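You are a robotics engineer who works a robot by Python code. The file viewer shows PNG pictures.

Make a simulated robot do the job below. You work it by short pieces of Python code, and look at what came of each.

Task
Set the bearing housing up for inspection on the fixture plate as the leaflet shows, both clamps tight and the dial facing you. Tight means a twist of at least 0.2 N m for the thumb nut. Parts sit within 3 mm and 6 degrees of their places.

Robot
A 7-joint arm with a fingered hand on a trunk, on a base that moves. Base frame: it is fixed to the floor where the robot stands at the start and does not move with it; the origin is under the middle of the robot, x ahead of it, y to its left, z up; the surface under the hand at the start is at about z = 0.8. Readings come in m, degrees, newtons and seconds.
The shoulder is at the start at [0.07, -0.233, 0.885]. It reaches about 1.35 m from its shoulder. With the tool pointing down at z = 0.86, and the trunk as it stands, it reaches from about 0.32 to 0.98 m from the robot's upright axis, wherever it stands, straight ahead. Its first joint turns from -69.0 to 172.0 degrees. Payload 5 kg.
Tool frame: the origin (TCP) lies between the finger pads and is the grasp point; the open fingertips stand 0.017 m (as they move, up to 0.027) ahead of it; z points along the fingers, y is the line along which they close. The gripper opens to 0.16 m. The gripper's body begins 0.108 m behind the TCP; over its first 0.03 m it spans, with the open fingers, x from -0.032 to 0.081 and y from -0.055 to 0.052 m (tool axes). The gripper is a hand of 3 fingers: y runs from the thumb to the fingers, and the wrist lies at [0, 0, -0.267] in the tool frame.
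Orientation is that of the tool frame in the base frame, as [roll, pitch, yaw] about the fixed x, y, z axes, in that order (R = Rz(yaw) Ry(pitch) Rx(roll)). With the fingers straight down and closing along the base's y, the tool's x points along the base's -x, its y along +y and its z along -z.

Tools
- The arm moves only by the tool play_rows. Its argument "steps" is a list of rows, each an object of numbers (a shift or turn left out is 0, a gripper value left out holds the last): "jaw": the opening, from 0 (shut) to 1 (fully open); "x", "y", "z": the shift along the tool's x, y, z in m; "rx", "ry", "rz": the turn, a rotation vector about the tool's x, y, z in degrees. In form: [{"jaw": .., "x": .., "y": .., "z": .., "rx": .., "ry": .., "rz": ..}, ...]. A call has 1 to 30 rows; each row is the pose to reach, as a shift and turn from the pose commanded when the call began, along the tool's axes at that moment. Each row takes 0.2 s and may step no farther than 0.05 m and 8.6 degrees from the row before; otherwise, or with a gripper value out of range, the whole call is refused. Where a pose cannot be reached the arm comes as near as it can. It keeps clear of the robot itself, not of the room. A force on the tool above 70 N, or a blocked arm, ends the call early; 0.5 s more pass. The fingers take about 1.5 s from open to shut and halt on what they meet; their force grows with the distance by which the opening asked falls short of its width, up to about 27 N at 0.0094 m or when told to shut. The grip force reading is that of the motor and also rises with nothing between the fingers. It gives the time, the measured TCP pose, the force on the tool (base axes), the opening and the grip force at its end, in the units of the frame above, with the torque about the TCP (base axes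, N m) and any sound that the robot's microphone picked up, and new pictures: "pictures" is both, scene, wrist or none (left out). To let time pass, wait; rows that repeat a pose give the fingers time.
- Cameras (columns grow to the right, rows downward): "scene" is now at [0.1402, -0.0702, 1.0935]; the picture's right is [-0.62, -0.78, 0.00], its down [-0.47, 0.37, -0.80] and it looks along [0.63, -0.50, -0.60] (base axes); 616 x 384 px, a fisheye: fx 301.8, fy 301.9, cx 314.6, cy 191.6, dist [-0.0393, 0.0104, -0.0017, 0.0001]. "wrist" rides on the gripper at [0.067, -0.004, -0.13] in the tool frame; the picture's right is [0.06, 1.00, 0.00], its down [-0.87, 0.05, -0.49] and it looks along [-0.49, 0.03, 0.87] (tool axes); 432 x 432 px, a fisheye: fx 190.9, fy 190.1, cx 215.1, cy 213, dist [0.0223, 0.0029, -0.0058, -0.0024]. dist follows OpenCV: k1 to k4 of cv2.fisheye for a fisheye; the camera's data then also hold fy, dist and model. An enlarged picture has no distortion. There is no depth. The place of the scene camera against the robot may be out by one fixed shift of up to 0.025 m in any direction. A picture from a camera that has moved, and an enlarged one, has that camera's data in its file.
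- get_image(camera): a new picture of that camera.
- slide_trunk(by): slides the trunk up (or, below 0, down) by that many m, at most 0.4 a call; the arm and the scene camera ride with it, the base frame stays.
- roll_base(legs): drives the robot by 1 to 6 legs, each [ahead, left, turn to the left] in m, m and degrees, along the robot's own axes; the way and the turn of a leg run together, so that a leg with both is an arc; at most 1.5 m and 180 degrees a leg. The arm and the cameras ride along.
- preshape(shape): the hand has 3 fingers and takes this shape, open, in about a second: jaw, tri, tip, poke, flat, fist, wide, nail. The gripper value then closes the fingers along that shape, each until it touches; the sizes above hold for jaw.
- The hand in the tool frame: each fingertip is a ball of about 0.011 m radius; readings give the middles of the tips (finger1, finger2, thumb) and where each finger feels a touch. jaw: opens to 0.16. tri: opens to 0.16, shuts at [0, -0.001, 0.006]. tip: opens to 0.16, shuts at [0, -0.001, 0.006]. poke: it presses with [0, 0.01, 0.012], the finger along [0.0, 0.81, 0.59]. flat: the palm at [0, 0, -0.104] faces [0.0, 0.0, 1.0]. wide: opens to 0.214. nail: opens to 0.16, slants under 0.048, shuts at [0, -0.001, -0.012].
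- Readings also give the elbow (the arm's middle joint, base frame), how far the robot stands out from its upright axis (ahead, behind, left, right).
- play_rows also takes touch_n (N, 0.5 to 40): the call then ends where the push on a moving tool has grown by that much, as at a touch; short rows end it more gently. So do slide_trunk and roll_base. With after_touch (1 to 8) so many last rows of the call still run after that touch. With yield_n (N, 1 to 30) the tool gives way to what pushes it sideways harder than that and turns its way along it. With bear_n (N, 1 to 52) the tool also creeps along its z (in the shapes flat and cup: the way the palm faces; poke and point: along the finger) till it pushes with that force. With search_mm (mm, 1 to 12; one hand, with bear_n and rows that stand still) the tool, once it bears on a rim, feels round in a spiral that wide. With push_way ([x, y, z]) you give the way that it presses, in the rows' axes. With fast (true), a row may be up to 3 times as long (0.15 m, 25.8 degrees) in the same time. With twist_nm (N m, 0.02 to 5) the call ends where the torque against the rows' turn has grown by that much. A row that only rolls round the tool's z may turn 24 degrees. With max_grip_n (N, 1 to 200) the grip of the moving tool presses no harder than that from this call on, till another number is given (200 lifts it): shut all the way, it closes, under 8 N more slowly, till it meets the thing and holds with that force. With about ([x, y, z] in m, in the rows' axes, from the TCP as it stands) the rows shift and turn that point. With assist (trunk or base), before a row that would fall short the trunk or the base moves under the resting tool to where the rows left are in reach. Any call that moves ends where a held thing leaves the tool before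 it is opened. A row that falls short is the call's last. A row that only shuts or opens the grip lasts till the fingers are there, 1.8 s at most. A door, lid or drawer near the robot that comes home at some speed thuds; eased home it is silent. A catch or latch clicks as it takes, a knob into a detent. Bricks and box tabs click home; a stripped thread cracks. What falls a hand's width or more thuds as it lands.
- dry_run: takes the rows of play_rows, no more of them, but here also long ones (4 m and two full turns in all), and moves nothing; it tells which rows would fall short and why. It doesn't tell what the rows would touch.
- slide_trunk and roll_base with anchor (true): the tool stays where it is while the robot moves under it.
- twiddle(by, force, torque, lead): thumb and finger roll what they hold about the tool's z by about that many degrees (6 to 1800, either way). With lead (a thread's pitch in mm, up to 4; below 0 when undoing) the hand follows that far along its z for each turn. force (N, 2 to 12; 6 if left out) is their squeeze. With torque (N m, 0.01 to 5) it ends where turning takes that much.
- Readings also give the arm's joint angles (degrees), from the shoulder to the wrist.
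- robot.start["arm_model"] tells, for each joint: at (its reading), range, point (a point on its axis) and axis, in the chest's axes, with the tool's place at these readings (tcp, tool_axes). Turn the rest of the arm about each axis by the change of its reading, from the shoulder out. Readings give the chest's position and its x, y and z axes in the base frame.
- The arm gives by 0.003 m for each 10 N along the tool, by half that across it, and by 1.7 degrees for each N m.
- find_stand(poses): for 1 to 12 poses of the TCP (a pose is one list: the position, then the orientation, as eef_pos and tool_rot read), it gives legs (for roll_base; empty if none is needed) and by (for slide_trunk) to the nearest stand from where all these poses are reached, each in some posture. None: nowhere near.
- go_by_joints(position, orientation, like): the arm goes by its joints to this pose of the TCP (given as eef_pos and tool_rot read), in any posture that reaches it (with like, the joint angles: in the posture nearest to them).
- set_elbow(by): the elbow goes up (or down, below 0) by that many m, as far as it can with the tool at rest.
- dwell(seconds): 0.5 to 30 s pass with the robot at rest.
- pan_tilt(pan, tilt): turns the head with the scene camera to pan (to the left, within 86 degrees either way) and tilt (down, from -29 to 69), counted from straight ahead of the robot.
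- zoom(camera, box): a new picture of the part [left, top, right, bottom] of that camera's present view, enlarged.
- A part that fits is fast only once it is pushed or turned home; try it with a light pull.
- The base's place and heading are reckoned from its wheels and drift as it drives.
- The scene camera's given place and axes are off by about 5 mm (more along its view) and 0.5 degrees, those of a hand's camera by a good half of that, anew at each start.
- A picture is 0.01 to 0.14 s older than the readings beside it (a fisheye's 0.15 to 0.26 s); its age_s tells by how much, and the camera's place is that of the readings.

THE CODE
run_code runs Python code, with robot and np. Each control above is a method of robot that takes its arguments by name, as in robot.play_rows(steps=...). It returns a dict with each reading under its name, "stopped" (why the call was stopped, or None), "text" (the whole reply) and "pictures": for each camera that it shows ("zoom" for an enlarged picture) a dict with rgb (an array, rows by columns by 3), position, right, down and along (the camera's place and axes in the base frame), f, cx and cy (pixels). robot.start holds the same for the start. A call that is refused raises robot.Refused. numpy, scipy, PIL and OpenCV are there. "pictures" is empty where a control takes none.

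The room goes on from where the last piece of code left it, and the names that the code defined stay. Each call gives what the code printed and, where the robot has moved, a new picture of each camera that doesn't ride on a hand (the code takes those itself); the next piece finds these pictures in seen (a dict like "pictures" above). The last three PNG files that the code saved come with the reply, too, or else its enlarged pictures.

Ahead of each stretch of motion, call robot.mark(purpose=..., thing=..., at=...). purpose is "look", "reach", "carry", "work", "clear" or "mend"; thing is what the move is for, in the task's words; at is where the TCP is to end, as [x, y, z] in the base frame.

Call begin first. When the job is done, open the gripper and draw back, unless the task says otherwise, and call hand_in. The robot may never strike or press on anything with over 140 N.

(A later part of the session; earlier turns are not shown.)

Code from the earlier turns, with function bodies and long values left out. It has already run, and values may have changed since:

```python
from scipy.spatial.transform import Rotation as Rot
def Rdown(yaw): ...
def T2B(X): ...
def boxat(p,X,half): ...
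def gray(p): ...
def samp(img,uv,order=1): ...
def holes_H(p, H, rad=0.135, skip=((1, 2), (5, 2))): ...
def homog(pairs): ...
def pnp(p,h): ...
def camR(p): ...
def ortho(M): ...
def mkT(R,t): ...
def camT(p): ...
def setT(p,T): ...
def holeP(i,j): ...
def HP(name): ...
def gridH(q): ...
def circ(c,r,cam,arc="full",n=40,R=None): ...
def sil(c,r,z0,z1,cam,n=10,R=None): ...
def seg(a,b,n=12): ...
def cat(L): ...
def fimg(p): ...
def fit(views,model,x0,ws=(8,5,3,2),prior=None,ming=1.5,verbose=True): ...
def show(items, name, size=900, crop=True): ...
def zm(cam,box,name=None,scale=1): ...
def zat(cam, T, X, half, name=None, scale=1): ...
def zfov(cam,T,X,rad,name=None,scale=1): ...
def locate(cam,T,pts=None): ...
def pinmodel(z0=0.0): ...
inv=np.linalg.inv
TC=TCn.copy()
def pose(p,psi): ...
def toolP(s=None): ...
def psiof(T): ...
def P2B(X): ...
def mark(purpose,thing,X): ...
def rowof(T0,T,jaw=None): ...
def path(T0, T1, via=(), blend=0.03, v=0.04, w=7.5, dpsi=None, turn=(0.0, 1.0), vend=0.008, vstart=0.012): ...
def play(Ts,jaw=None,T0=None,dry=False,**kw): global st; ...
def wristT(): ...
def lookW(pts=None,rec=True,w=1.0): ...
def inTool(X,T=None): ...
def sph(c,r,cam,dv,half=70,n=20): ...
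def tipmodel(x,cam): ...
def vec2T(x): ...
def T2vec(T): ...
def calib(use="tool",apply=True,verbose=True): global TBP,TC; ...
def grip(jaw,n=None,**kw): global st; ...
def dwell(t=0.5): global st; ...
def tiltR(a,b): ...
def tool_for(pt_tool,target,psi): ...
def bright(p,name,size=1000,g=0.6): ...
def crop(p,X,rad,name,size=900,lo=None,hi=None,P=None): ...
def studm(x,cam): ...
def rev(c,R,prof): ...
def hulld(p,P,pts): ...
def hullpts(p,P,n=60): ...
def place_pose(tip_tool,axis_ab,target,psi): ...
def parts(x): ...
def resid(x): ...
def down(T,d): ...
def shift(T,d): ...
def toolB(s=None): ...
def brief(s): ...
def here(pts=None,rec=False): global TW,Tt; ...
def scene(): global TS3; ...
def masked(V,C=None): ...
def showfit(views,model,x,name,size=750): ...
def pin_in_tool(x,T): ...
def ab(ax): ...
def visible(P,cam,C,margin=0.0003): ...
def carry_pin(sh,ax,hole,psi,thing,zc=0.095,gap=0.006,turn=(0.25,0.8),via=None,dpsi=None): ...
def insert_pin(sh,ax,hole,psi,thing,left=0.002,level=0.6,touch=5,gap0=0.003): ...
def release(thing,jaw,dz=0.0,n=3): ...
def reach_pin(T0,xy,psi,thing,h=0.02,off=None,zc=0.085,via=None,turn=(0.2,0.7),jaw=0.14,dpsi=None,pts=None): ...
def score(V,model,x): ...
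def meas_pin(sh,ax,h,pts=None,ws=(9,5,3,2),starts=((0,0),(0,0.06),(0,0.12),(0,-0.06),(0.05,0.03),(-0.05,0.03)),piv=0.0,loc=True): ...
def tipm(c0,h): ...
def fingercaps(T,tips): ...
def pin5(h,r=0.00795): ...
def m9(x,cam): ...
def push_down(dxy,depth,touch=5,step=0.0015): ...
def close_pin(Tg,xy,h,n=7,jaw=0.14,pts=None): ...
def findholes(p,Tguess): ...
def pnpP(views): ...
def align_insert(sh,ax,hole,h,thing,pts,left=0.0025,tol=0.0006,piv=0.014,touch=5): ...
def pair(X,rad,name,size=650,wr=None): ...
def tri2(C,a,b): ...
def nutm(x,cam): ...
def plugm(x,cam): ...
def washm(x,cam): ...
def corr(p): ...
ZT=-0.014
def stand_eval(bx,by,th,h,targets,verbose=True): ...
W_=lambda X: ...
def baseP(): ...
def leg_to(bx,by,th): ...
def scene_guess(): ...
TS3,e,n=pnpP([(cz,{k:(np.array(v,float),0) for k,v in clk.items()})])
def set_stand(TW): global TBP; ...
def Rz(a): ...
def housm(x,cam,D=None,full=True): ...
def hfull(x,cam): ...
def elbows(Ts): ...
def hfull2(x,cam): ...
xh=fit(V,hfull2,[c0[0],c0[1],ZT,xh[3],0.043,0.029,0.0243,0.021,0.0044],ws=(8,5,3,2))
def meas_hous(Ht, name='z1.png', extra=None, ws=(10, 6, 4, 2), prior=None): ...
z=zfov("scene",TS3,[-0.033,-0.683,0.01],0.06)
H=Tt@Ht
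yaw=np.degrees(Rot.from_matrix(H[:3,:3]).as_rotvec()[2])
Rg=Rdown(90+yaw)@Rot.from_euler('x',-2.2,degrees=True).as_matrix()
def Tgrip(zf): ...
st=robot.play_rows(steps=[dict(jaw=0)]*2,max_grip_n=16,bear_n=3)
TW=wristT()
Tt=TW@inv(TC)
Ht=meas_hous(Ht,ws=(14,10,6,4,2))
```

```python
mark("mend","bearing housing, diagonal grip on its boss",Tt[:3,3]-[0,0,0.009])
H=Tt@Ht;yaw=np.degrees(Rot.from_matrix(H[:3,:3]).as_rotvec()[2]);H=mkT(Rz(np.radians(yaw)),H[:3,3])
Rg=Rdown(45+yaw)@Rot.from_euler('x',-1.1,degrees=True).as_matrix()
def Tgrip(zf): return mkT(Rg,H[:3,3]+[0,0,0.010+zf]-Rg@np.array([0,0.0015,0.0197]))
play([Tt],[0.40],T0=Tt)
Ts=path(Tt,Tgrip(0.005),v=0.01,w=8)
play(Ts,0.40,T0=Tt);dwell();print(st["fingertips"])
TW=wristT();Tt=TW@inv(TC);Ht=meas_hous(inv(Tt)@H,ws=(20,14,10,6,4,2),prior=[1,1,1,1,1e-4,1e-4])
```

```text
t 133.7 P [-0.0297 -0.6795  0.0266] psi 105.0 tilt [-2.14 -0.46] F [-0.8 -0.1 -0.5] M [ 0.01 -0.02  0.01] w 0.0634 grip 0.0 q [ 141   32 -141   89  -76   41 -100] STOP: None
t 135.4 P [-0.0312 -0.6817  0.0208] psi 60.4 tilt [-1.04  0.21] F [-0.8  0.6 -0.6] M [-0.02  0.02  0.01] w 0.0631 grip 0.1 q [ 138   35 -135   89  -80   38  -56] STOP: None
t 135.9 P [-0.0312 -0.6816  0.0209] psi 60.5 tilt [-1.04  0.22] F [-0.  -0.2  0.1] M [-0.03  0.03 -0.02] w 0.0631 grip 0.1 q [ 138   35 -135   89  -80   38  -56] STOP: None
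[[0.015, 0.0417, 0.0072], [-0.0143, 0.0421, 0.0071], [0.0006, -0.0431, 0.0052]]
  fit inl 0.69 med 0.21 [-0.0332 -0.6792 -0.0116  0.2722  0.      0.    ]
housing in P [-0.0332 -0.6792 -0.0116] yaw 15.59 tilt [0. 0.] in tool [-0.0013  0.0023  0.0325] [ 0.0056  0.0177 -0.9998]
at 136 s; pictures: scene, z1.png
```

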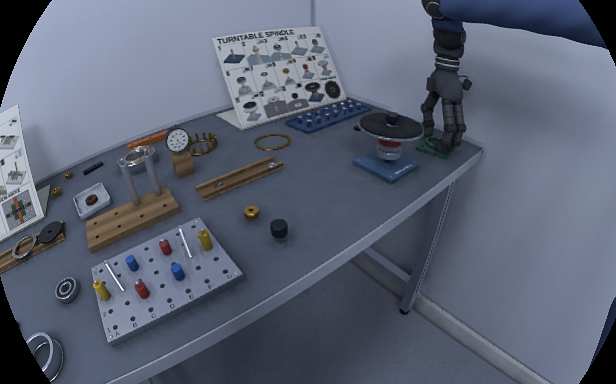

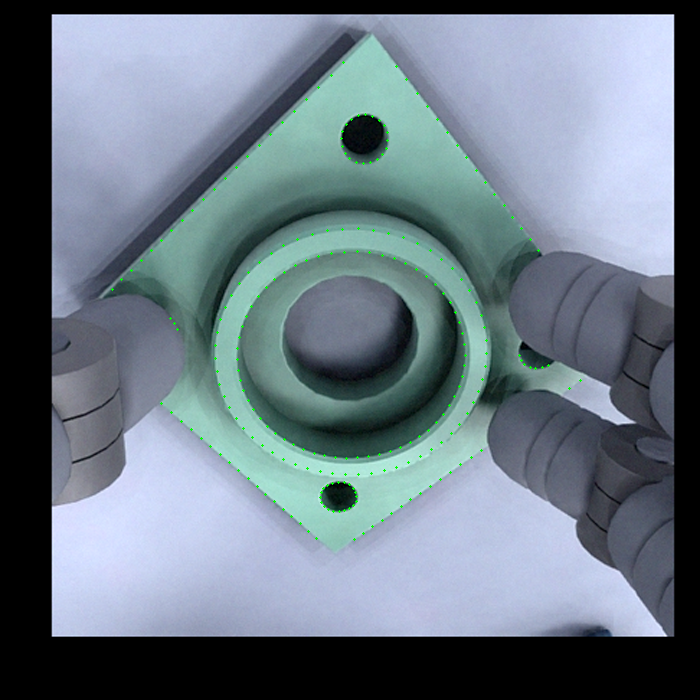

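```python
H=Tt@Ht
play([Tgrip(z) for z in (0.002,0.001,0.0,-0.001,-0.002)],0.37,T0=Tt,touch_n=3)
st=robot.play_rows(steps=[dict(jaw=0)]*2,max_grip_n=18,bear_n=4);brief(st);print(st["fingertips"])
dwell();print(st["fingertips"])
TW=wristT();Tt=TW@inv(TC);Ht=meas_hous(inv(Tt)@H,ws=(14,10,6,4,2))
scene();z=zfov("scene",TS3,[-0.033,-0.683,0.01],0.06);crop(z,[-0.033,-0.683,0.01],0.07,"z2.png",900);
```

```text
t 137.4 P [-0.0307 -0.6809  0.0189] psi 60.5 tilt [-0.7   0.76] F [-0.1 -0.1  0.5] M [ 0.    0.   -0.01] w 0.0585 grip 0.0 q [ 138   36 -134   89  -80   38  -56] STOP: stopped in row 5: the force on the tool changed by as much as was asked; the commanded pose now lies on the row's line, as far along as the tool got
t 138.8 P [-0.0319 -0.6797  0.0197] psi 60.5 tilt [-0.53  0.63] F [ 0.9 -1.4  2.9] M [-0.05 -0.07  0.04] w 0.0493 grip 18.1 q [ 138   36 -134   89  -80   38  -56] STOP: None
    ['touch: [[0.0115, 0.0264, 0.0072], [-0.0113, 0.0276, 0.0074], [0.0008, -0.0304, 0.0081]]']
[[0.0149, 0.0334, 0.0062], [-0.0158, 0.0336, 0.0066], [0.0006, -0.0367, 0.0051]]
t 139.3 P [-0.0318 -0.6797  0.0197] psi 60.5 tilt [-0.52  0.63] F [ 0.3 -0.7  3.8] M [-0.06 -0.08  0.05] w 0.0493 grip 18.1 q [ 138   36 -134   89  -80   38  -56] STOP: None
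    ['touch: [[0.0119, 0.0272, 0.0067], [-0.0115, 0.0273, 0.0067], [0.0012, -0.0304, 0.0083]]']
[[0.0149, 0.0334, 0.0062], [-0.0158, 0.0336, 0.0066], [0.0006, -0.0367, 0.0051]]
  fit inl 0.59 med 0.25 [-0.034  -0.6794 -0.0106  0.2709  0.0051  0.0019]
housing in P [-0.034  -0.6794 -0.0106] yaw 15.52 tilt [0.29 0.11] in tool [0.0009 0.0016 0.0303] [-0.0093  0.0098 -0.9999]
scene located: rms mm 0.068 n 36
at 139 s; pictures: scene, z1.png, z2.png
```

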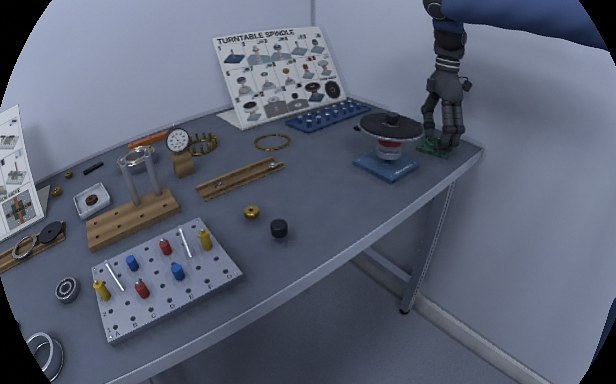

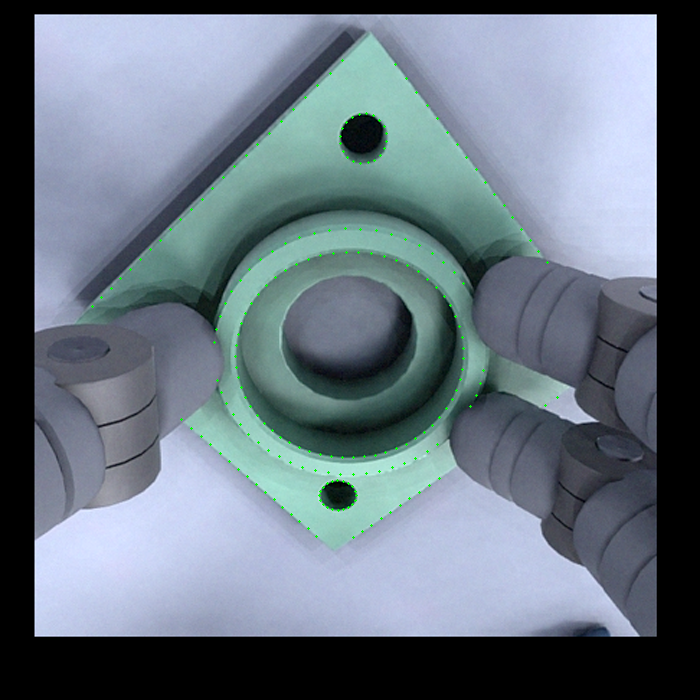

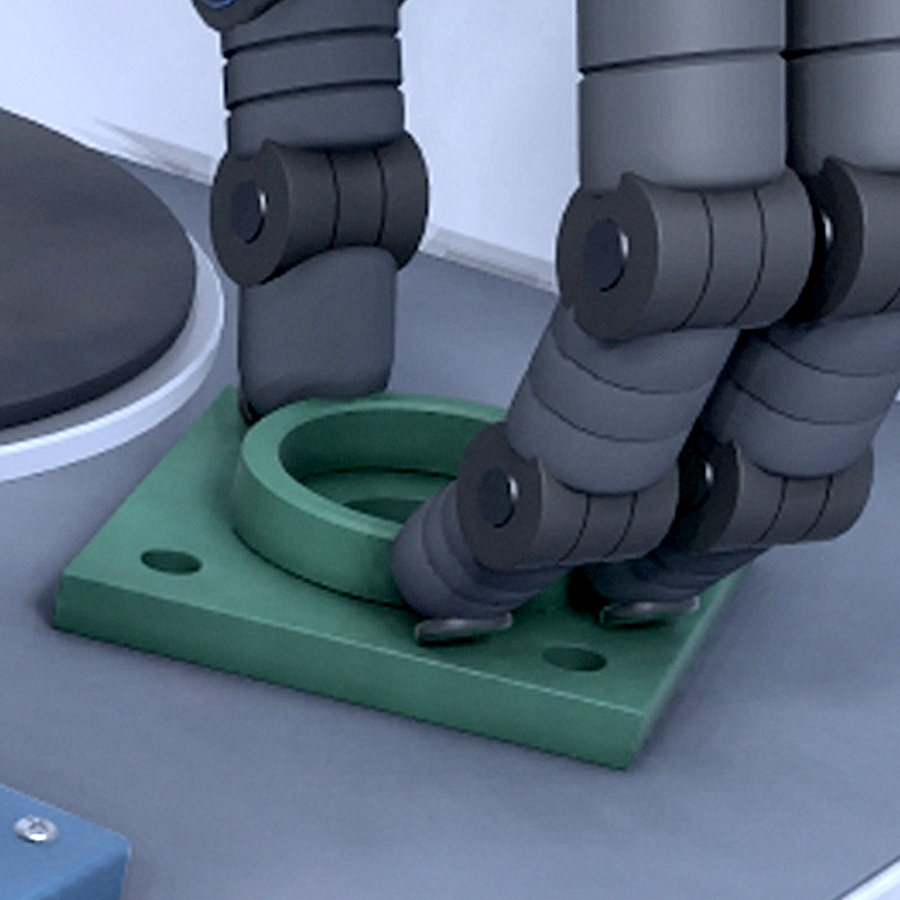

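```python
mark("carry","bearing housing onto the pins",[0,0,0.05])
play([shift(Tt,[0,0,d]) for d in (0.001,0.002,0.003,0.0045,0.006,0.0075)],T0=Tt);dwell();print(st["fingertips"])
TW=wristT();Tt=TW@inv(TC);Ht=meas_hous(Ht,ws=(14,10,6,4,2))
```

```text
t 141.0 P [-0.0334 -0.6781  0.026 ] psi 60.5 tilt [-0.74  0.82] F [-1.4  1.2  6. ] M [0.04 0.05 0.  ] w 0.0409 grip 18.1 q [ 140   34 -138   89  -77   40  -55] STOP: None
    ['touch: [[0.0083, 0.0269, 0.0168], [-0.0087, 0.0261, 0.0175], [0.0021, -0.0293, 0.0155]]']
t 141.5 P [-0.034  -0.6806  0.0259] psi 60.5 tilt [-0.87  0.76] F [-2.5  0.8  6.3] M [-0.01  0.07  0.05] w 0.0384 grip 17.8 q [ 140   34 -138   89  -77   40  -56] STOP: None
    ['touch: [[0.0102, 0.0276, 0.017], [-0.0088, 0.0269, 0.017], [0.0012, -0.0279, 0.0167]]']
[[0.0147, 0.0292, 0.0058], [-0.0154, 0.0277, 0.0061], [-0.0004, -0.0268, 0.0024]]
  fit inl 0.50 med 0.28 [-0.0358 -0.6811 -0.012   0.2693  0.0069  0.0024]
housing in P [-0.0358 -0.6811 -0.012 ] yaw 15.43 tilt [0.4  0.14] in tool [0.0015 0.0006 0.038 ] [-0.0096  0.0148 -0.9998]
at 141 s; pictures: scene, z1.png
```

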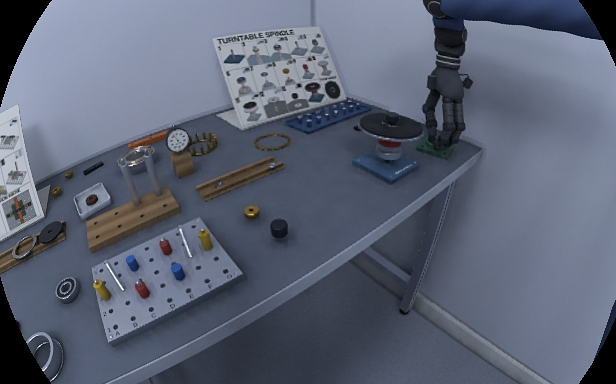

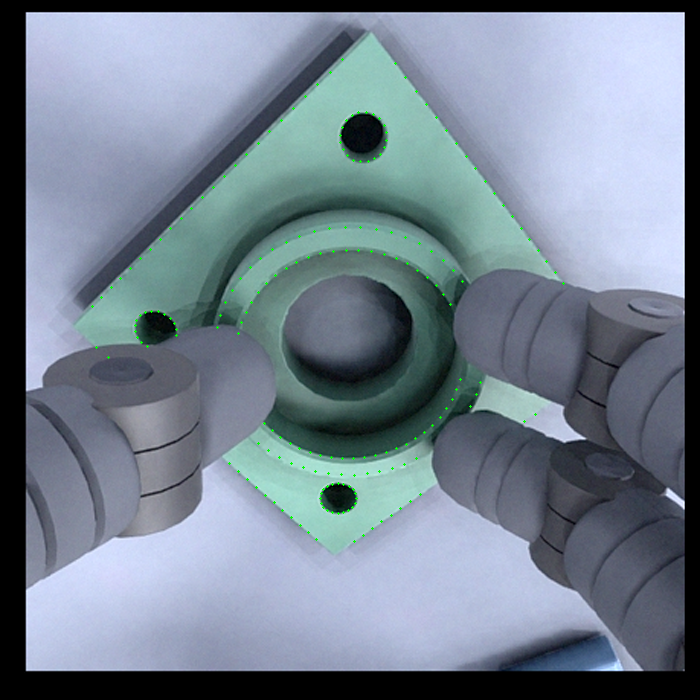

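```python
H=Tt@Ht;H=mkT(Rz(np.radians(15.45)),H[:3,3]);ZH=H[2,3]
z=zfov("wrist",TW,[-0.115,-0.72,ZH],0.11);ce=crop(z,[-0.115,-0.72,ZH],0.11,"z1.png",900,P=np.array([[x_,y_,ZH] for x_ in (-0.11,-0.12,-0.13) for y_ in np.arange(-0.82,-0.6,0.004)]))
z=zfov("scene",TS3,[-0.1,-0.68,-0.02],0.1);ce2=crop(z,[-0.1,-0.68,-0.02],0.1,"z2.png",900,P=np.array([[x_,y_,ZT] for x_ in (-0.11,-0.12,-0.13) for y_ in np.arange(-0.82,-0.55,0.004)]))
```

```text
at 141 s; pictures: z1.png, z2.png
```

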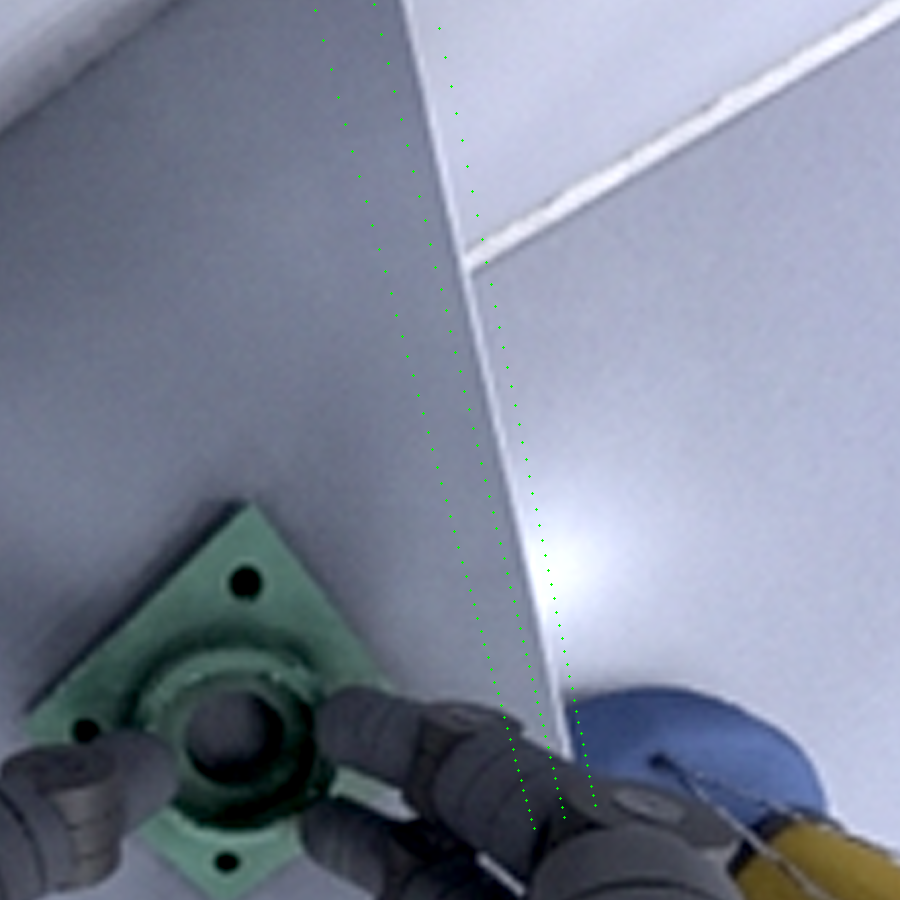

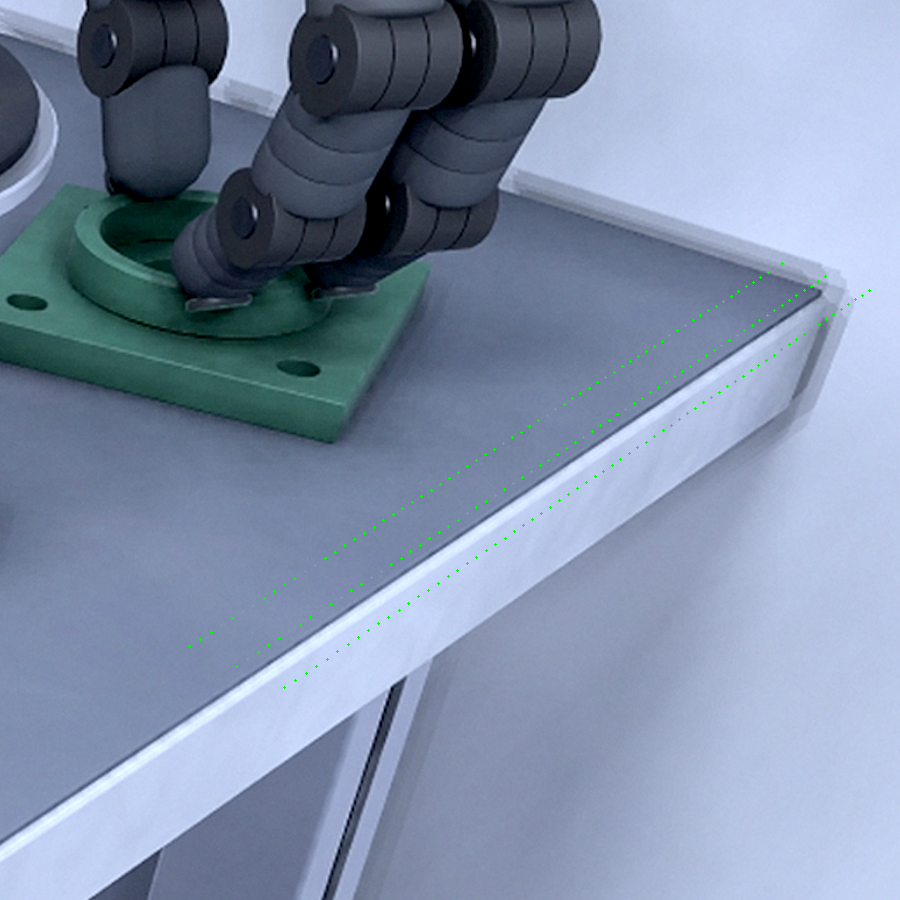

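```python
yaw=15.45;Rg=Rdown(45+yaw)@Rot.from_euler('x',-1.1,degrees=True).as_matrix()
mark("mend","bearing housing, slide it to the bench edge",[-0.096,-0.68,0.02])
play([Tt,Tgrip(0.003),Tgrip(0.001),Tgrip(0.001)],[0.38,0.38,0.38,0],T0=Tt,max_grip_n=7)
if st["finger_force"]<4: grip(0)
TW=wristT();Tt=TW@inv(TC);Ht=meas_hous(inv(Tt)@H,ws=(14,10,6,4,2))
H=Tt@Ht
Hn=mkT(Rz(np.radians(-yaw))@H[:3,:3],[-0.096,H[1,3],H[2,3]])
Tn=Hn@inv(Ht)
Ts=path(Tt,Tn,v=0.008,vstart=0.003,vend=0.002)
play(Ts[:len(Ts)//2],T0=Tt)
TW=wristT();Tt=TW@inv(TC);Ht=meas_hous(Ht,ws=(14,10,6,4,2))
```

```text
t 144.3 P [-0.0314 -0.6819  0.0185] psi 60.6 tilt [-0.7   0.19] F [0.1 0.1 4.5] M [-0.09 -0.18  0.01] w 0.0515 grip 7.3 q [ 140   34 -138   90  -77   39  -55] STOP: None
    ['touch: [[0.0111, 0.0289, 0.0063], [-0.0106, 0.0293, 0.0073], [-0.0007, -0.0393, 0.0162]]']
  fit inl 0.66 med 0.26 [-0.0347 -0.6805 -0.012   0.2676  0.007   0.0033]
housing in P [-0.0347 -0.6805 -0.012 ] yaw 15.33 tilt [0.4  0.19] in tool [0.0004 0.0032 0.0305] [-0.0032  0.0078 -1.    ]
t 145.6 P [-0.0596 -0.6823  0.0182] psi 53.8 tilt [-0.41  0.31] F [ 2.5 -2.3  3.1] M [-0.02 -0.01  0.01] w 0.05 grip 7.4 q [ 141   38 -137   93  -78   38  -48] STOP: None
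    ['touch: [[0.0108, 0.0257, 0.0068], [-0.0124, 0.027, 0.007], [0.0001, -0.0306, 0.008]]']
  fit inl 0.54 med 0.38 [-0.0599 -0.6805 -0.0117  0.1852  0.0081  0.006 ]
housing in P [-0.0599 -0.6805 -0.0117] yaw 10.61 tilt [0.46 0.34] in tool [-0.0013  0.001   0.0299] [-0.0098  0.0059 -0.9999]
at 146 s; pictures: scene, z1.png
```

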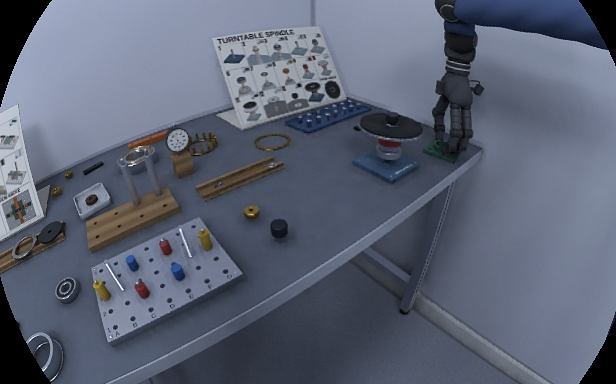

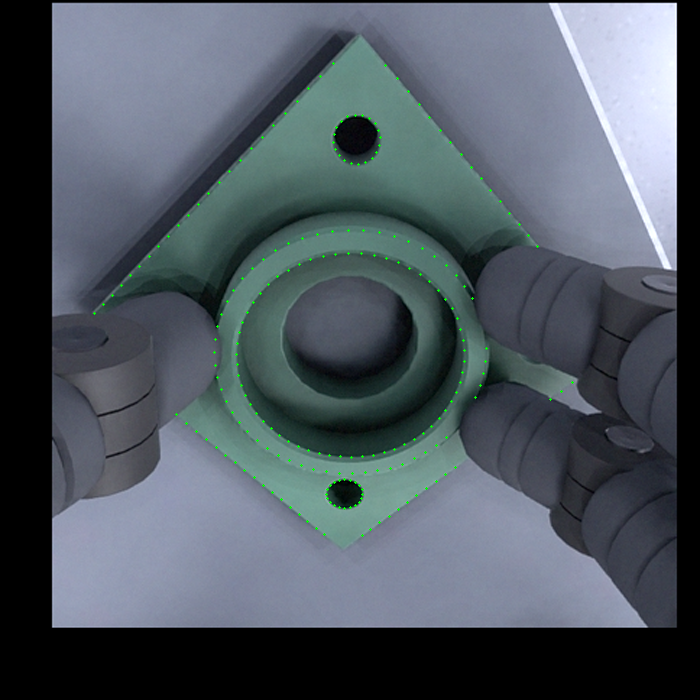

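```python
H=Tt@Ht;yw=Rot.from_matrix(H[:3,:3]).as_rotvec()[2]
Hn=mkT(Rz(-yw-0.02)@H[:3,:3],[-0.097,H[1,3],H[2,3]+0.0004]);Tn=Hn@inv(Ht)
play(path(Tt,Tn,v=0.008,vstart=0.003,vend=0.002),T0=Tt);dwell()
TW=wristT();Tt=TW@inv(TC);Ht=meas_hous(Ht,ws=(14,10,6,4,2));scene()
z=zfov("scene",TS3,[-0.1,-0.68,0.0],0.1);ce2=crop(z,[-0.1,-0.68,0.0],0.1,"z2.png",900)
```

```text
t 147.2 P [-0.097  -0.6817  0.0174] psi 42.2 tilt [-0.52  0.34] F [ 5.5 -1.   1.9] M [-0.03 -0.1   0.04] w 0.0508 grip 7.3 q [ 143   41 -137   96  -80   36  -37] STOP: None
    ['touch: [[0.0098, 0.0247, 0.0064], [-0.0129, 0.0273, 0.0068], [0.0001, -0.0319, 0.0078]]']
t 147.8 P [-0.0971 -0.6818  0.0174] psi 42.2 tilt [-0.58  0.36] F [ 5.4 -0.7  3.2] M [-0.07 -0.1   0.03] w 0.0508 grip 6.7 q [ 143   41 -137   96  -80   36  -37] STOP: None
    ['touch: [[0.0099, 0.0242, 0.0071], [-0.0125, 0.0276, 0.0072], [0.0, -0.0308, 0.0074]]']
  fit inl 0.56 med 0.36 [-0.0955 -0.6788 -0.0126 -0.007   0.0071  0.0023]
housing in P [-0.0955 -0.6788 -0.0126] yaw -0.40 tilt [0.41 0.13] in tool [-0.0032  0.0008  0.03  ] [-0.0035  0.0083 -1.    ]
scene located: rms mm 0.022 n 36
at 148 s; pictures: scene, z1.png, z2.png
```

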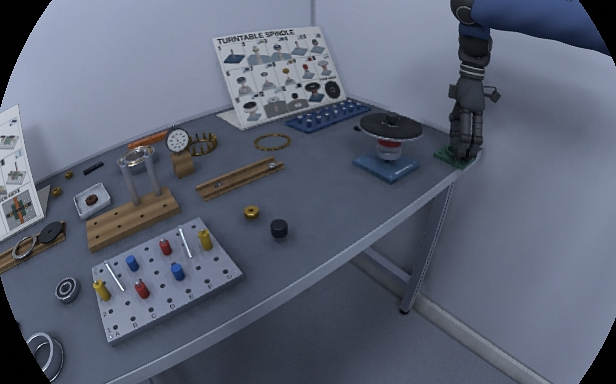

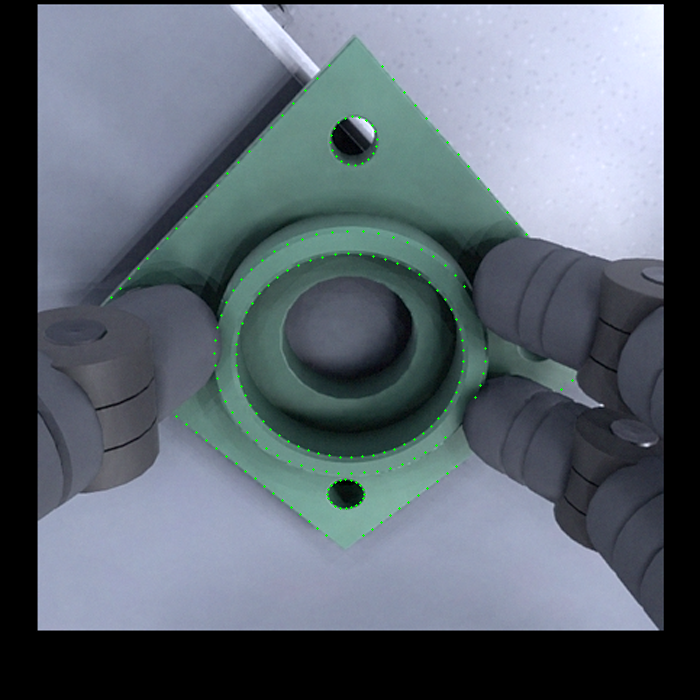

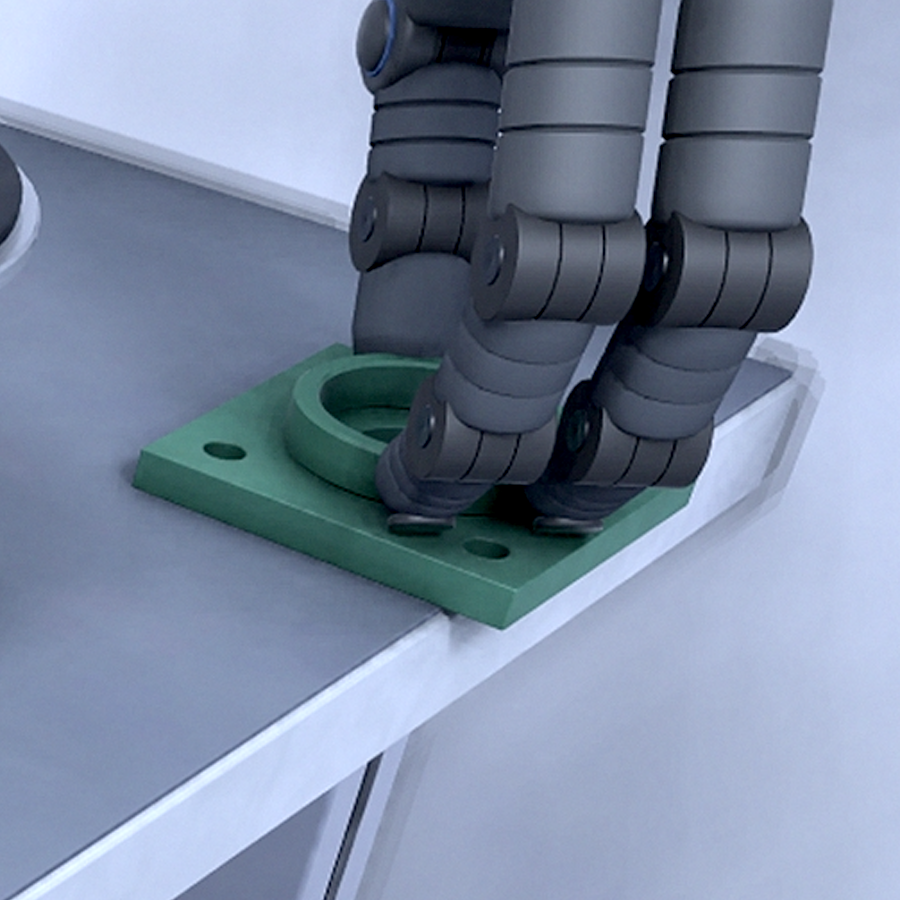

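```python
H=Tt@Ht;H=mkT(Rz(Rot.from_matrix(H[:3,:3]).as_rotvec()[2]),H[:3,3])
def hook(H,dz=0.0):
    R=H[:3,:3]@Rdown(90)@Rot.from_euler('x',15.3,degrees=True).as_matrix()
    mid=H[:3,3]+H[:3,:3]@np.array([-0.0059,0,0.010+dz])   # midway between finger and thumb centres
    return mkT(R,mid-R@np.array([0,-0.0005,0.0065]))
Tg=hook(H,0.012)
for nm,p_ in (("finger",[0,0.0455,0.0074]),("thumb",[0,-0.0465,0.0056])): print(nm,(inv(H)@hook(H)@np.r_[p_,1])[:3])
mark("reach","bearing housing, hooked grip",hook(H)[:3,3])
Ts=path(Tt,Tg,via=[Tt[:3,3]+[0,0,0.016],Tg[:3,3]+[0,0,0.012]],blend=0.008,v=0.012,turn=(0.25,0.85))
play(Ts,0.56,T0=Tt,dry=True);print(elbows(Ts)[-1].round(2))
Tpl=hook(mkT(np.eye(3),[0,0,0.02]))
Tc=path(Tg,Tpl,via=[Tg[:3,3]+[0,0,0.16],Tpl[:3,3]+[0,0,0.14]],blend=0.05);print(elbows(Ts+Tc)[len(Ts)::3].round(2))
```

```text
finger [-0.05  -0.    -0.003]
thumb [ 0.0382 -0.      0.023 ]
10 every row is in reach
fingertips at the last pose, as now bent (base frame): [[0.013, -0.457, 0.812], [0.029, -0.432, 0.812], [0.077, -0.485, 0.831]]
[  -0.63   -0.61    0.37    0.    148.61   52.47 -138.62  106.21  -66.56   28.58  -77.13]
[[  -0.63   -0.6     0.38    0.    149.64   51.82 -138.37  105.24  -67.61   30.04  -77.68]
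 [  -0.62   -0.57    0.43    0.    154.9    46.94 -137.49   98.09  -73.79   38.58  -82.32]
 [  -0.62   -0.55    0.45    0.    157.16   44.86 -131.04  105.97  -73.66   40.33  -70.58]
 [  -0.6    -0.53    0.47    0.    156.93   42.01 -123.02  115.07  -69.99   40.8   -54.53]
 [  -0.56   -0.51    0.5     0.    155.96   36.68 -114.59  121.    -65.28   41.62  -38.39]
 [  -0.51   -0.46    0.53    0.    154.91   29.14 -106.28  123.53  -60.59   42.16  -23.11]
 [  -0.44   -0.4     0.56    0.    154.36   19.87  -98.79  122.58  -56.95   42.37   -9.98]
 [  -0.37   -0.35    0.57    0.    152.3    10.71  -94.02  122.53  -53.79   38.29    1.09]
 [  -0.32   -0.35    0.55    0.    147.41    7.82  -96.05  128.29  -51.52   28.53    5.8 ]]
at 148 s; pictures: scene
```

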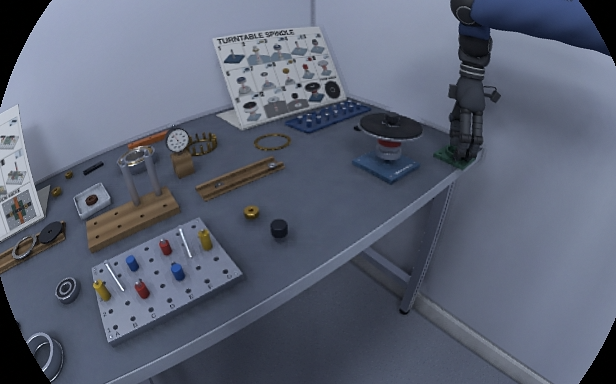

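```python
play([Tt],[0.5],T0=Tt)
play(Ts,0.56,T0=Tt);dwell();print(st["fingertips"])
TW=wristT();Tt=TW@inv(TC);Ht=meas_hous(inv(Tt)@H,ws=(24,16,10,6,4,2),prior=[1,1,1,1,1e-4,1e-4]);scene()
z=zfov("scene",TS3,[-0.1,-0.68,0.0],0.1);ce2=crop(z,[-0.1,-0.68,0.0],0.1,"z2.png",900)
```

```text
t 149.9 P [-0.0967 -0.681   0.0174] psi 42.3 tilt [-0.61  0.44] F [ 0.3 -0.2 -0.2] M [0.02 0.03 0.01] w 0.0795 grip 0.0 q [ 143   41 -137   96  -80   36  -37] STOP: None
t 152.3 P [-0.1038 -0.6788  0.0159] psi 89.4 tilt [14.9   0.17] F [ 1.1 -0.  -0.4] M [-0.01 -0.02 -0.01] w 0.0894 grip 0.0 q [ 146   54 -134  106  -70   28  -78] STOP: None
t 152.8 P [-0.1036 -0.6786  0.0158] psi 89.3 tilt [14.92  0.18] F [-0.1  0.2  0.4] M [0.02 0.02 0.  ] w 0.0894 grip 0.0 q [ 146   54 -134  106  -70   28  -78] STOP: None
[[0.0144, 0.0553, 0.0056], [-0.0143, 0.0538, 0.0075], [0.0004, -0.0571, 0.0051]]
  fit inl 0.83 med 0.21 [-0.094  -0.6799 -0.0125 -0.0067  0.      0.    ]
housing in P [-0.094  -0.6799 -0.0125] yaw -0.39 tilt [0. 0.] in tool [ 0.0013 -0.0019  0.0298] [-0.0064 -0.2603 -0.9655]
scene located: rms mm 0.052 n 37
at 153 s; pictures: scene, z1.png, z2.png
```

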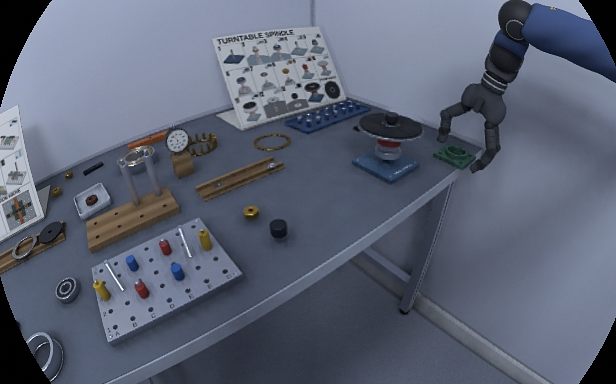

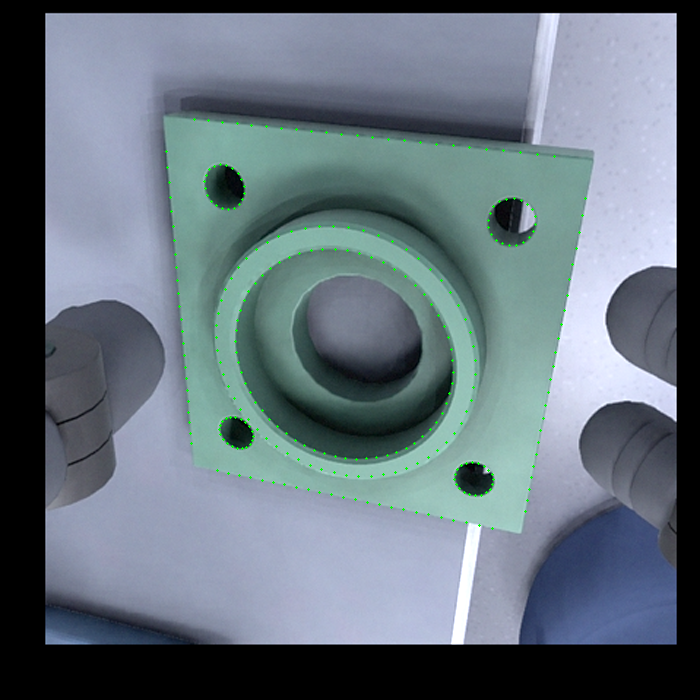

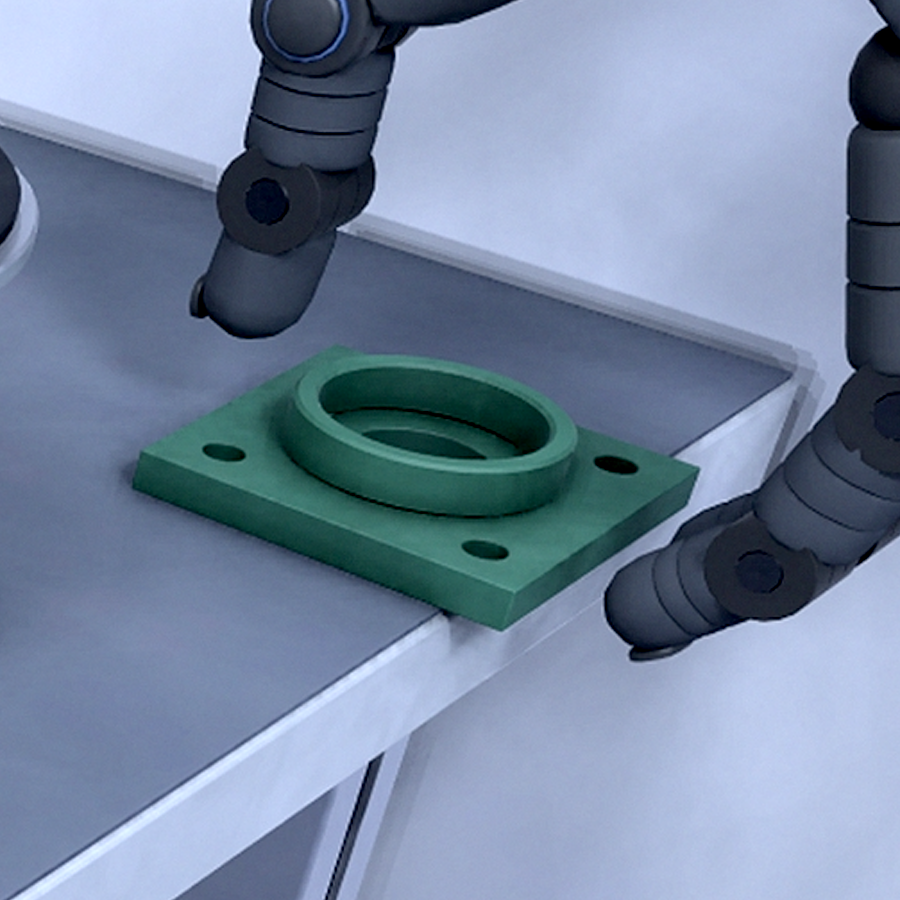

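```python
H=Tt@Ht;Tg=hook(H,-0.0008)
Ts=[shift(Tg,[0,0,d]) for d in (0.009,0.005,0.002,0.0005,0)]
play(Ts,0.52,T0=Tt,touch_n=4)
if not st["stopped"]:
    grip(0,20)
    if st["finger_force"]<15: grip(0)
    dwell()
TW=wristT();Tt=TW@inv(TC);Ht=meas_hous(inv(Tt)@H,ws=(14,10,6,4,2));scene()
for p_ in st["fingertips"]: print((inv(Ht)@np.r_[np.array(p_)+[0,0,0.001],1])[:3])
z=zfov("scene",TS3,[-0.1,-0.68,0.0],0.1);ce2=crop(z,[-0.1,-0.68,0.0],0.1,"z2.png",900)
```

```text
t 154.1 P [-0.1017 -0.6792  0.0025] psi 89.3 tilt [15.15 -0.06] F [0.6 0.2 0.1] M [-0.03  0.01  0.  ] w 0.0833 grip 0.1 q [ 144   55 -131  106  -71   26  -78] STOP: None
t 156.0 P [-0.103  -0.6802  0.0017] psi 89.8 tilt [15.19 -0.16] F [ 0.5 -0.3  0.1] M [-0.   -0.1  -0.03] w 0.0677 grip 20.6 q [ 144   55 -131  107  -71   25  -78] STOP: None
    ['touch: [[0.0153, 0.0374, 0.0027], [-0.015, 0.0365, 0.002], [-0.0008, -0.0386, 0.003]]']
   tips [[0.015, 0.0446, 0.0056], [-0.0149, 0.0433, 0.0063], [0.0, -0.0463, 0.0049]]
t 156.5 P [-0.1024 -0.6786  0.0021] psi 89.8 tilt [15.4  -0.21] F [ 1.6 -0.3  0.2] M [ 0.03 -0.27 -0.04] w 0.0554 grip 20.1 q [ 144   55 -131  107  -71   25  -78] STOP: None
    ['touch: [[0.0151, 0.0437, -0.0167], [-0.0147, 0.0455, -0.0172], [-0.0013, -0.0305, 0.0013]]']
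  fit inl 0.78 med 0.27 [-0.0958 -0.678  -0.0118  0.004   0.0131  0.005 ]
housing in P [-0.0958 -0.678  -0.0118] yaw 0.23 tilt [0.75 0.29] in tool [-0.0007 -0.0026  0.0152] [-0.0022 -0.2814 -0.9596]
scene located: rms mm 0.051 n 36
[-0.0395 -0.0153 -0.0009]
[-0.0383  0.0148 -0.0025]
[ 0.0297 -0.0004  0.0196]
at 156 s; pictures: scene, z1.png, z2.png
```

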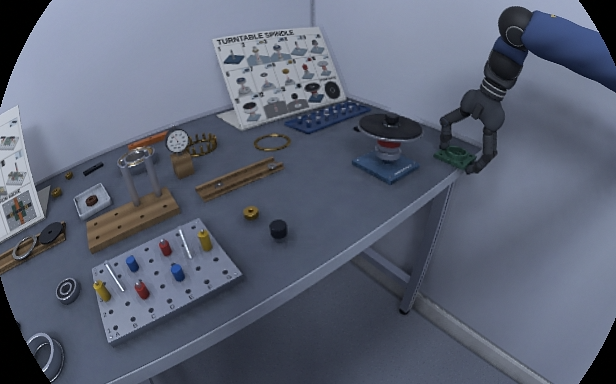

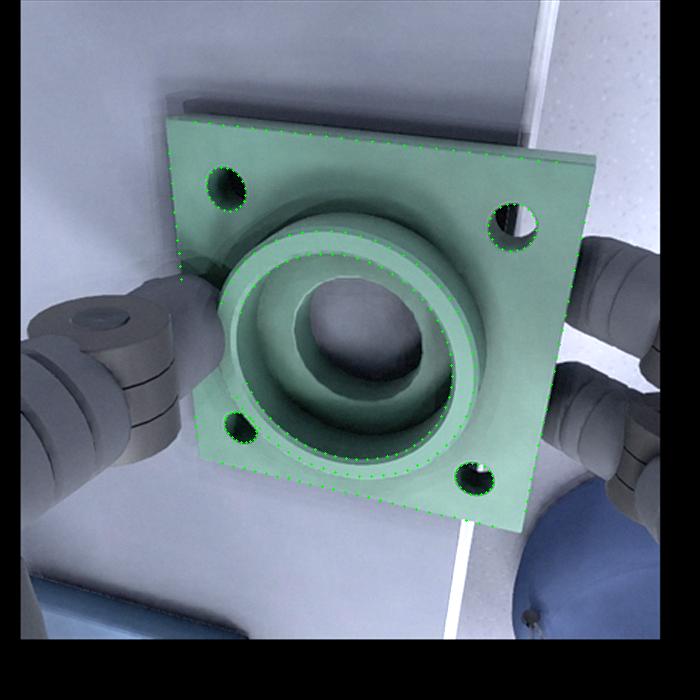

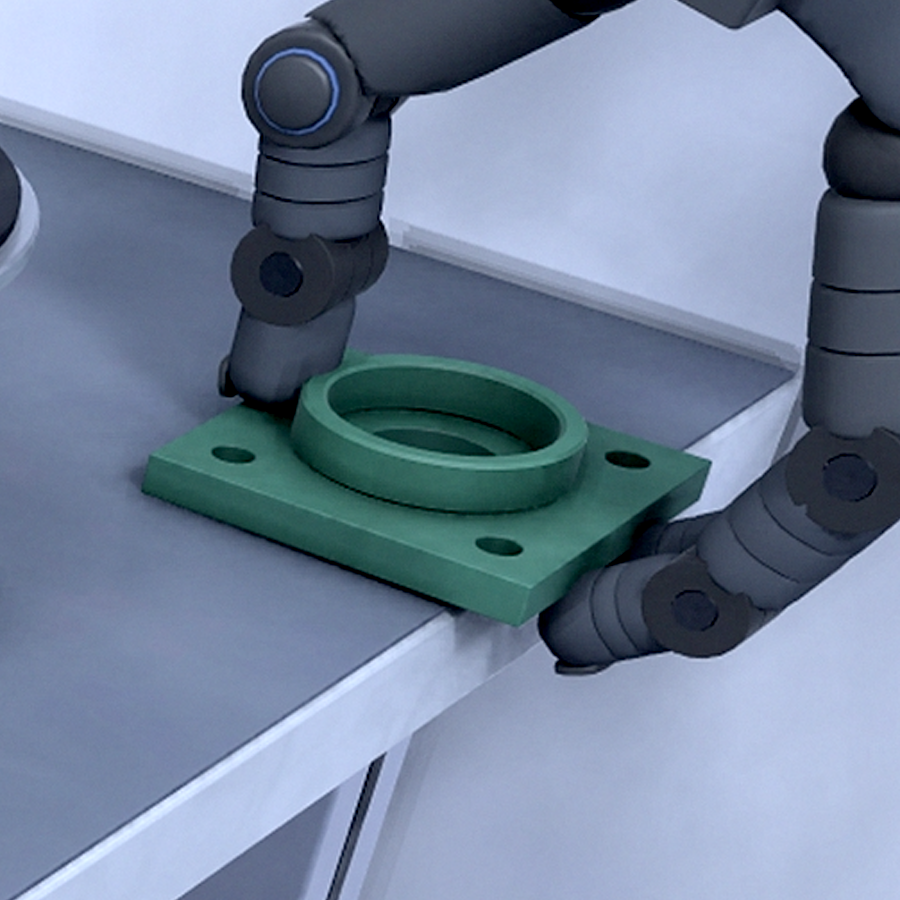

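```python
dwell();print(st["fingertips"])
TW=wristT();Tt=TW@inv(TC);scene()
z=zfov("scene",TS3,[-0.1,-0.68,0.0],0.1);ce2=crop(z,[-0.1,-0.68,0.01],0.1,"z2.png",900)
z=zfov("wrist",TW,[-0.096,-0.68,0.01],0.07);cw=crop(z,[-0.096,-0.68,0.01],0.07,"z1.png",900)
```

```text
t 157.0 P [-0.1027 -0.6803  0.0036] psi 89.8 tilt [15.61 -0.2 ] F [0.4 0.6 0.4] M [-0.   -0.31 -0.05] w 0.0529 grip 19.6 q [ 144   56 -131  107  -71   25  -78] STOP: None
    ['touch: [[0.0148, 0.0444, -0.0172], [-0.0153, 0.044, -0.0166], [-0.0011, -0.0296, 0.0008]]']
[[0.015, 0.0341, 0.0048], [-0.0152, 0.0336, 0.0052], [-0.0002, -0.0371, 0.0041]]
scene located: rms mm 0.054 n 36
at 157 s; pictures: scene, z2.png, z1.png
```

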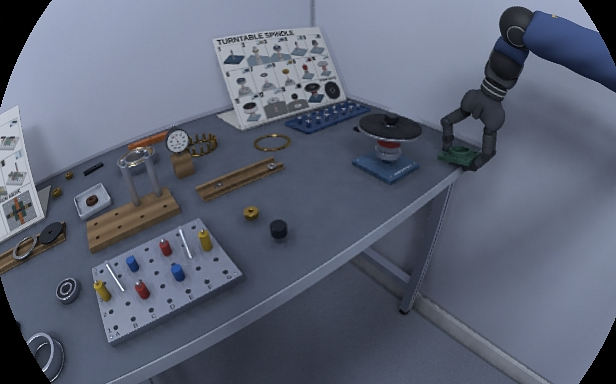

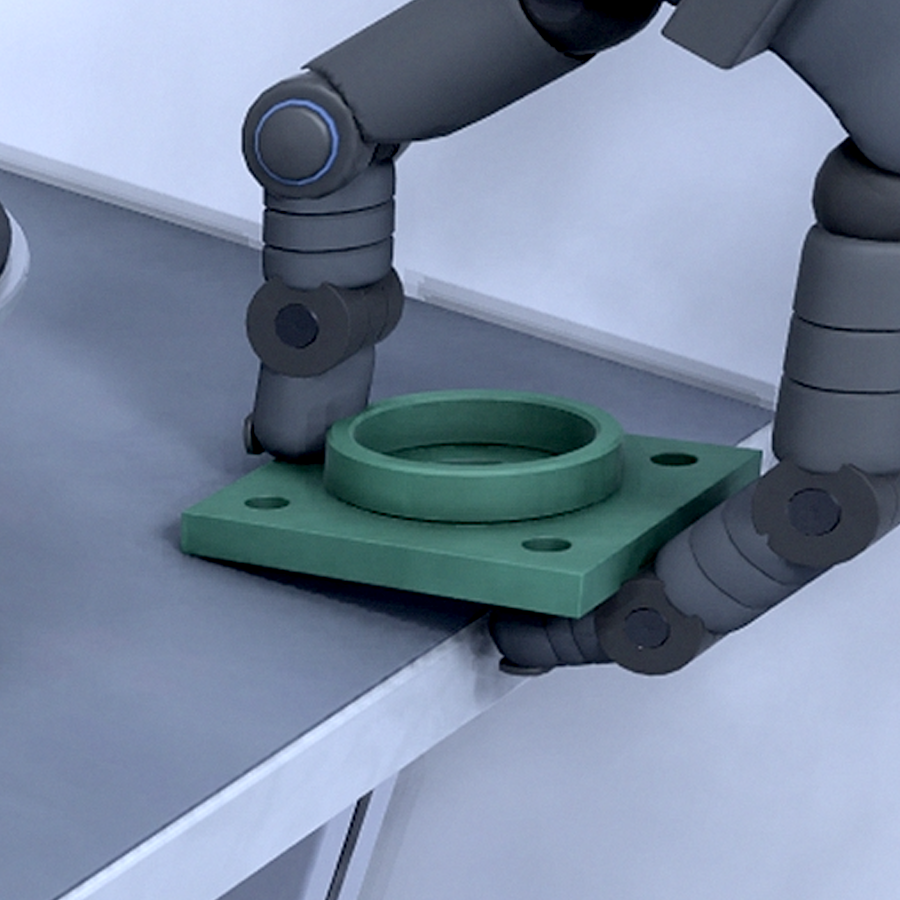

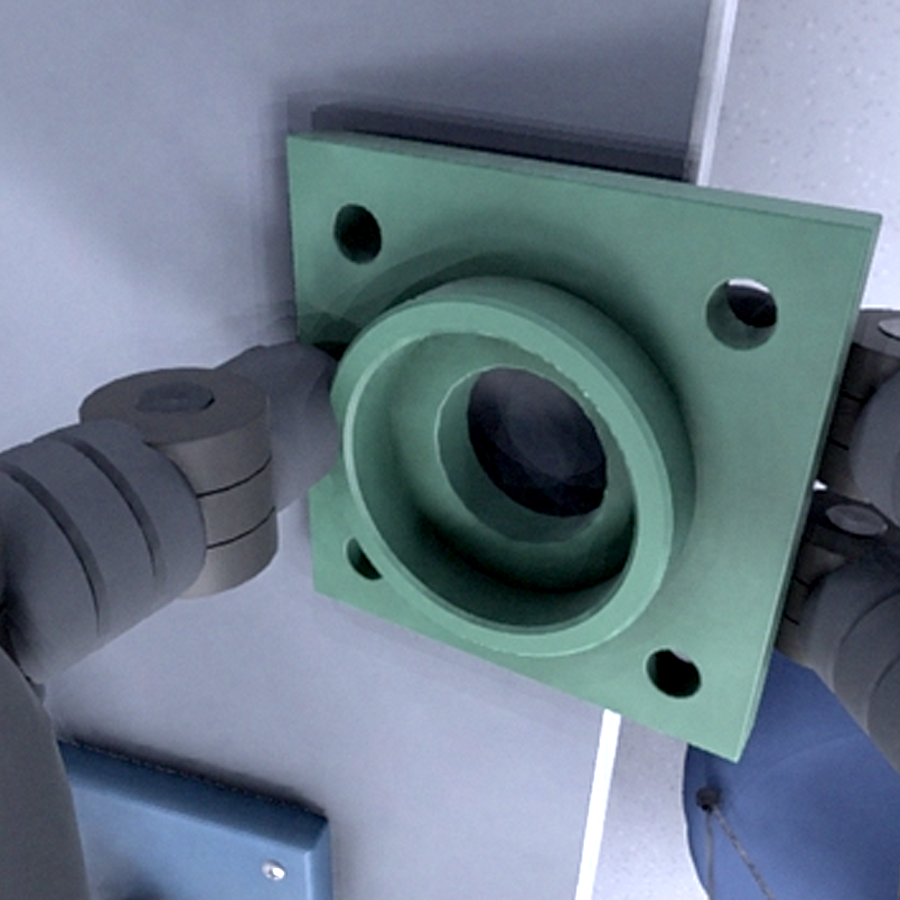

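```python
mark("mend","bearing housing, let it down and regrip",Tt[:3,3])
play([Tt]*6,[0.33,0.36,0.39,0.42,0.46,0.54],T0=Tt);dwell();print(st["fingertips"])
TW=wristT();Tt=TW@inv(TC);scene()
z=zfov("scene",TS3,[-0.1,-0.68,0.0],0.1);ce2=crop(z,[-0.1,-0.68,0.01],0.1,"z2.png",700)
z=zfov("wrist",TW,[-0.096,-0.68,0.01],0.07);cw=crop(z,[-0.096,-0.68,0.01],0.07,"z1.png",700)
```

```text
t 159.5 P [-0.1029 -0.6785  0.0032] psi 89.8 tilt [15.15 -0.22] F [-0.5  0.2 -1. ] M [ 0.02 -0.04  0.  ] w 0.0898 grip 0.1 q [ 144   55 -131  106  -72   26  -78] STOP: None
    ['touch: [[0.0158, 0.0507, -0.0002], [-0.0152, 0.0494, -0.0003], -]']
t 160.0 P [-0.1033 -0.6796  0.0023] psi 89.8 tilt [15.26 -0.25] F [-2.1  0.  -2.1] M [-0.01 -0.07  0.05] w 0.086 grip 0.1 q [ 144   55 -131  106  -71   25  -78] STOP: None
    ['touch: [[0.0146, 0.0461, -0.0001], [-0.0141, 0.0471, 0.0007], -]']
[[0.0147, 0.053, 0.006], [-0.0159, 0.0541, 0.007], [-0.0004, -0.055, 0.0043]]
scene located: rms mm 0.051 n 36
at 160 s; pictures: scene, z2.png, z1.png
```

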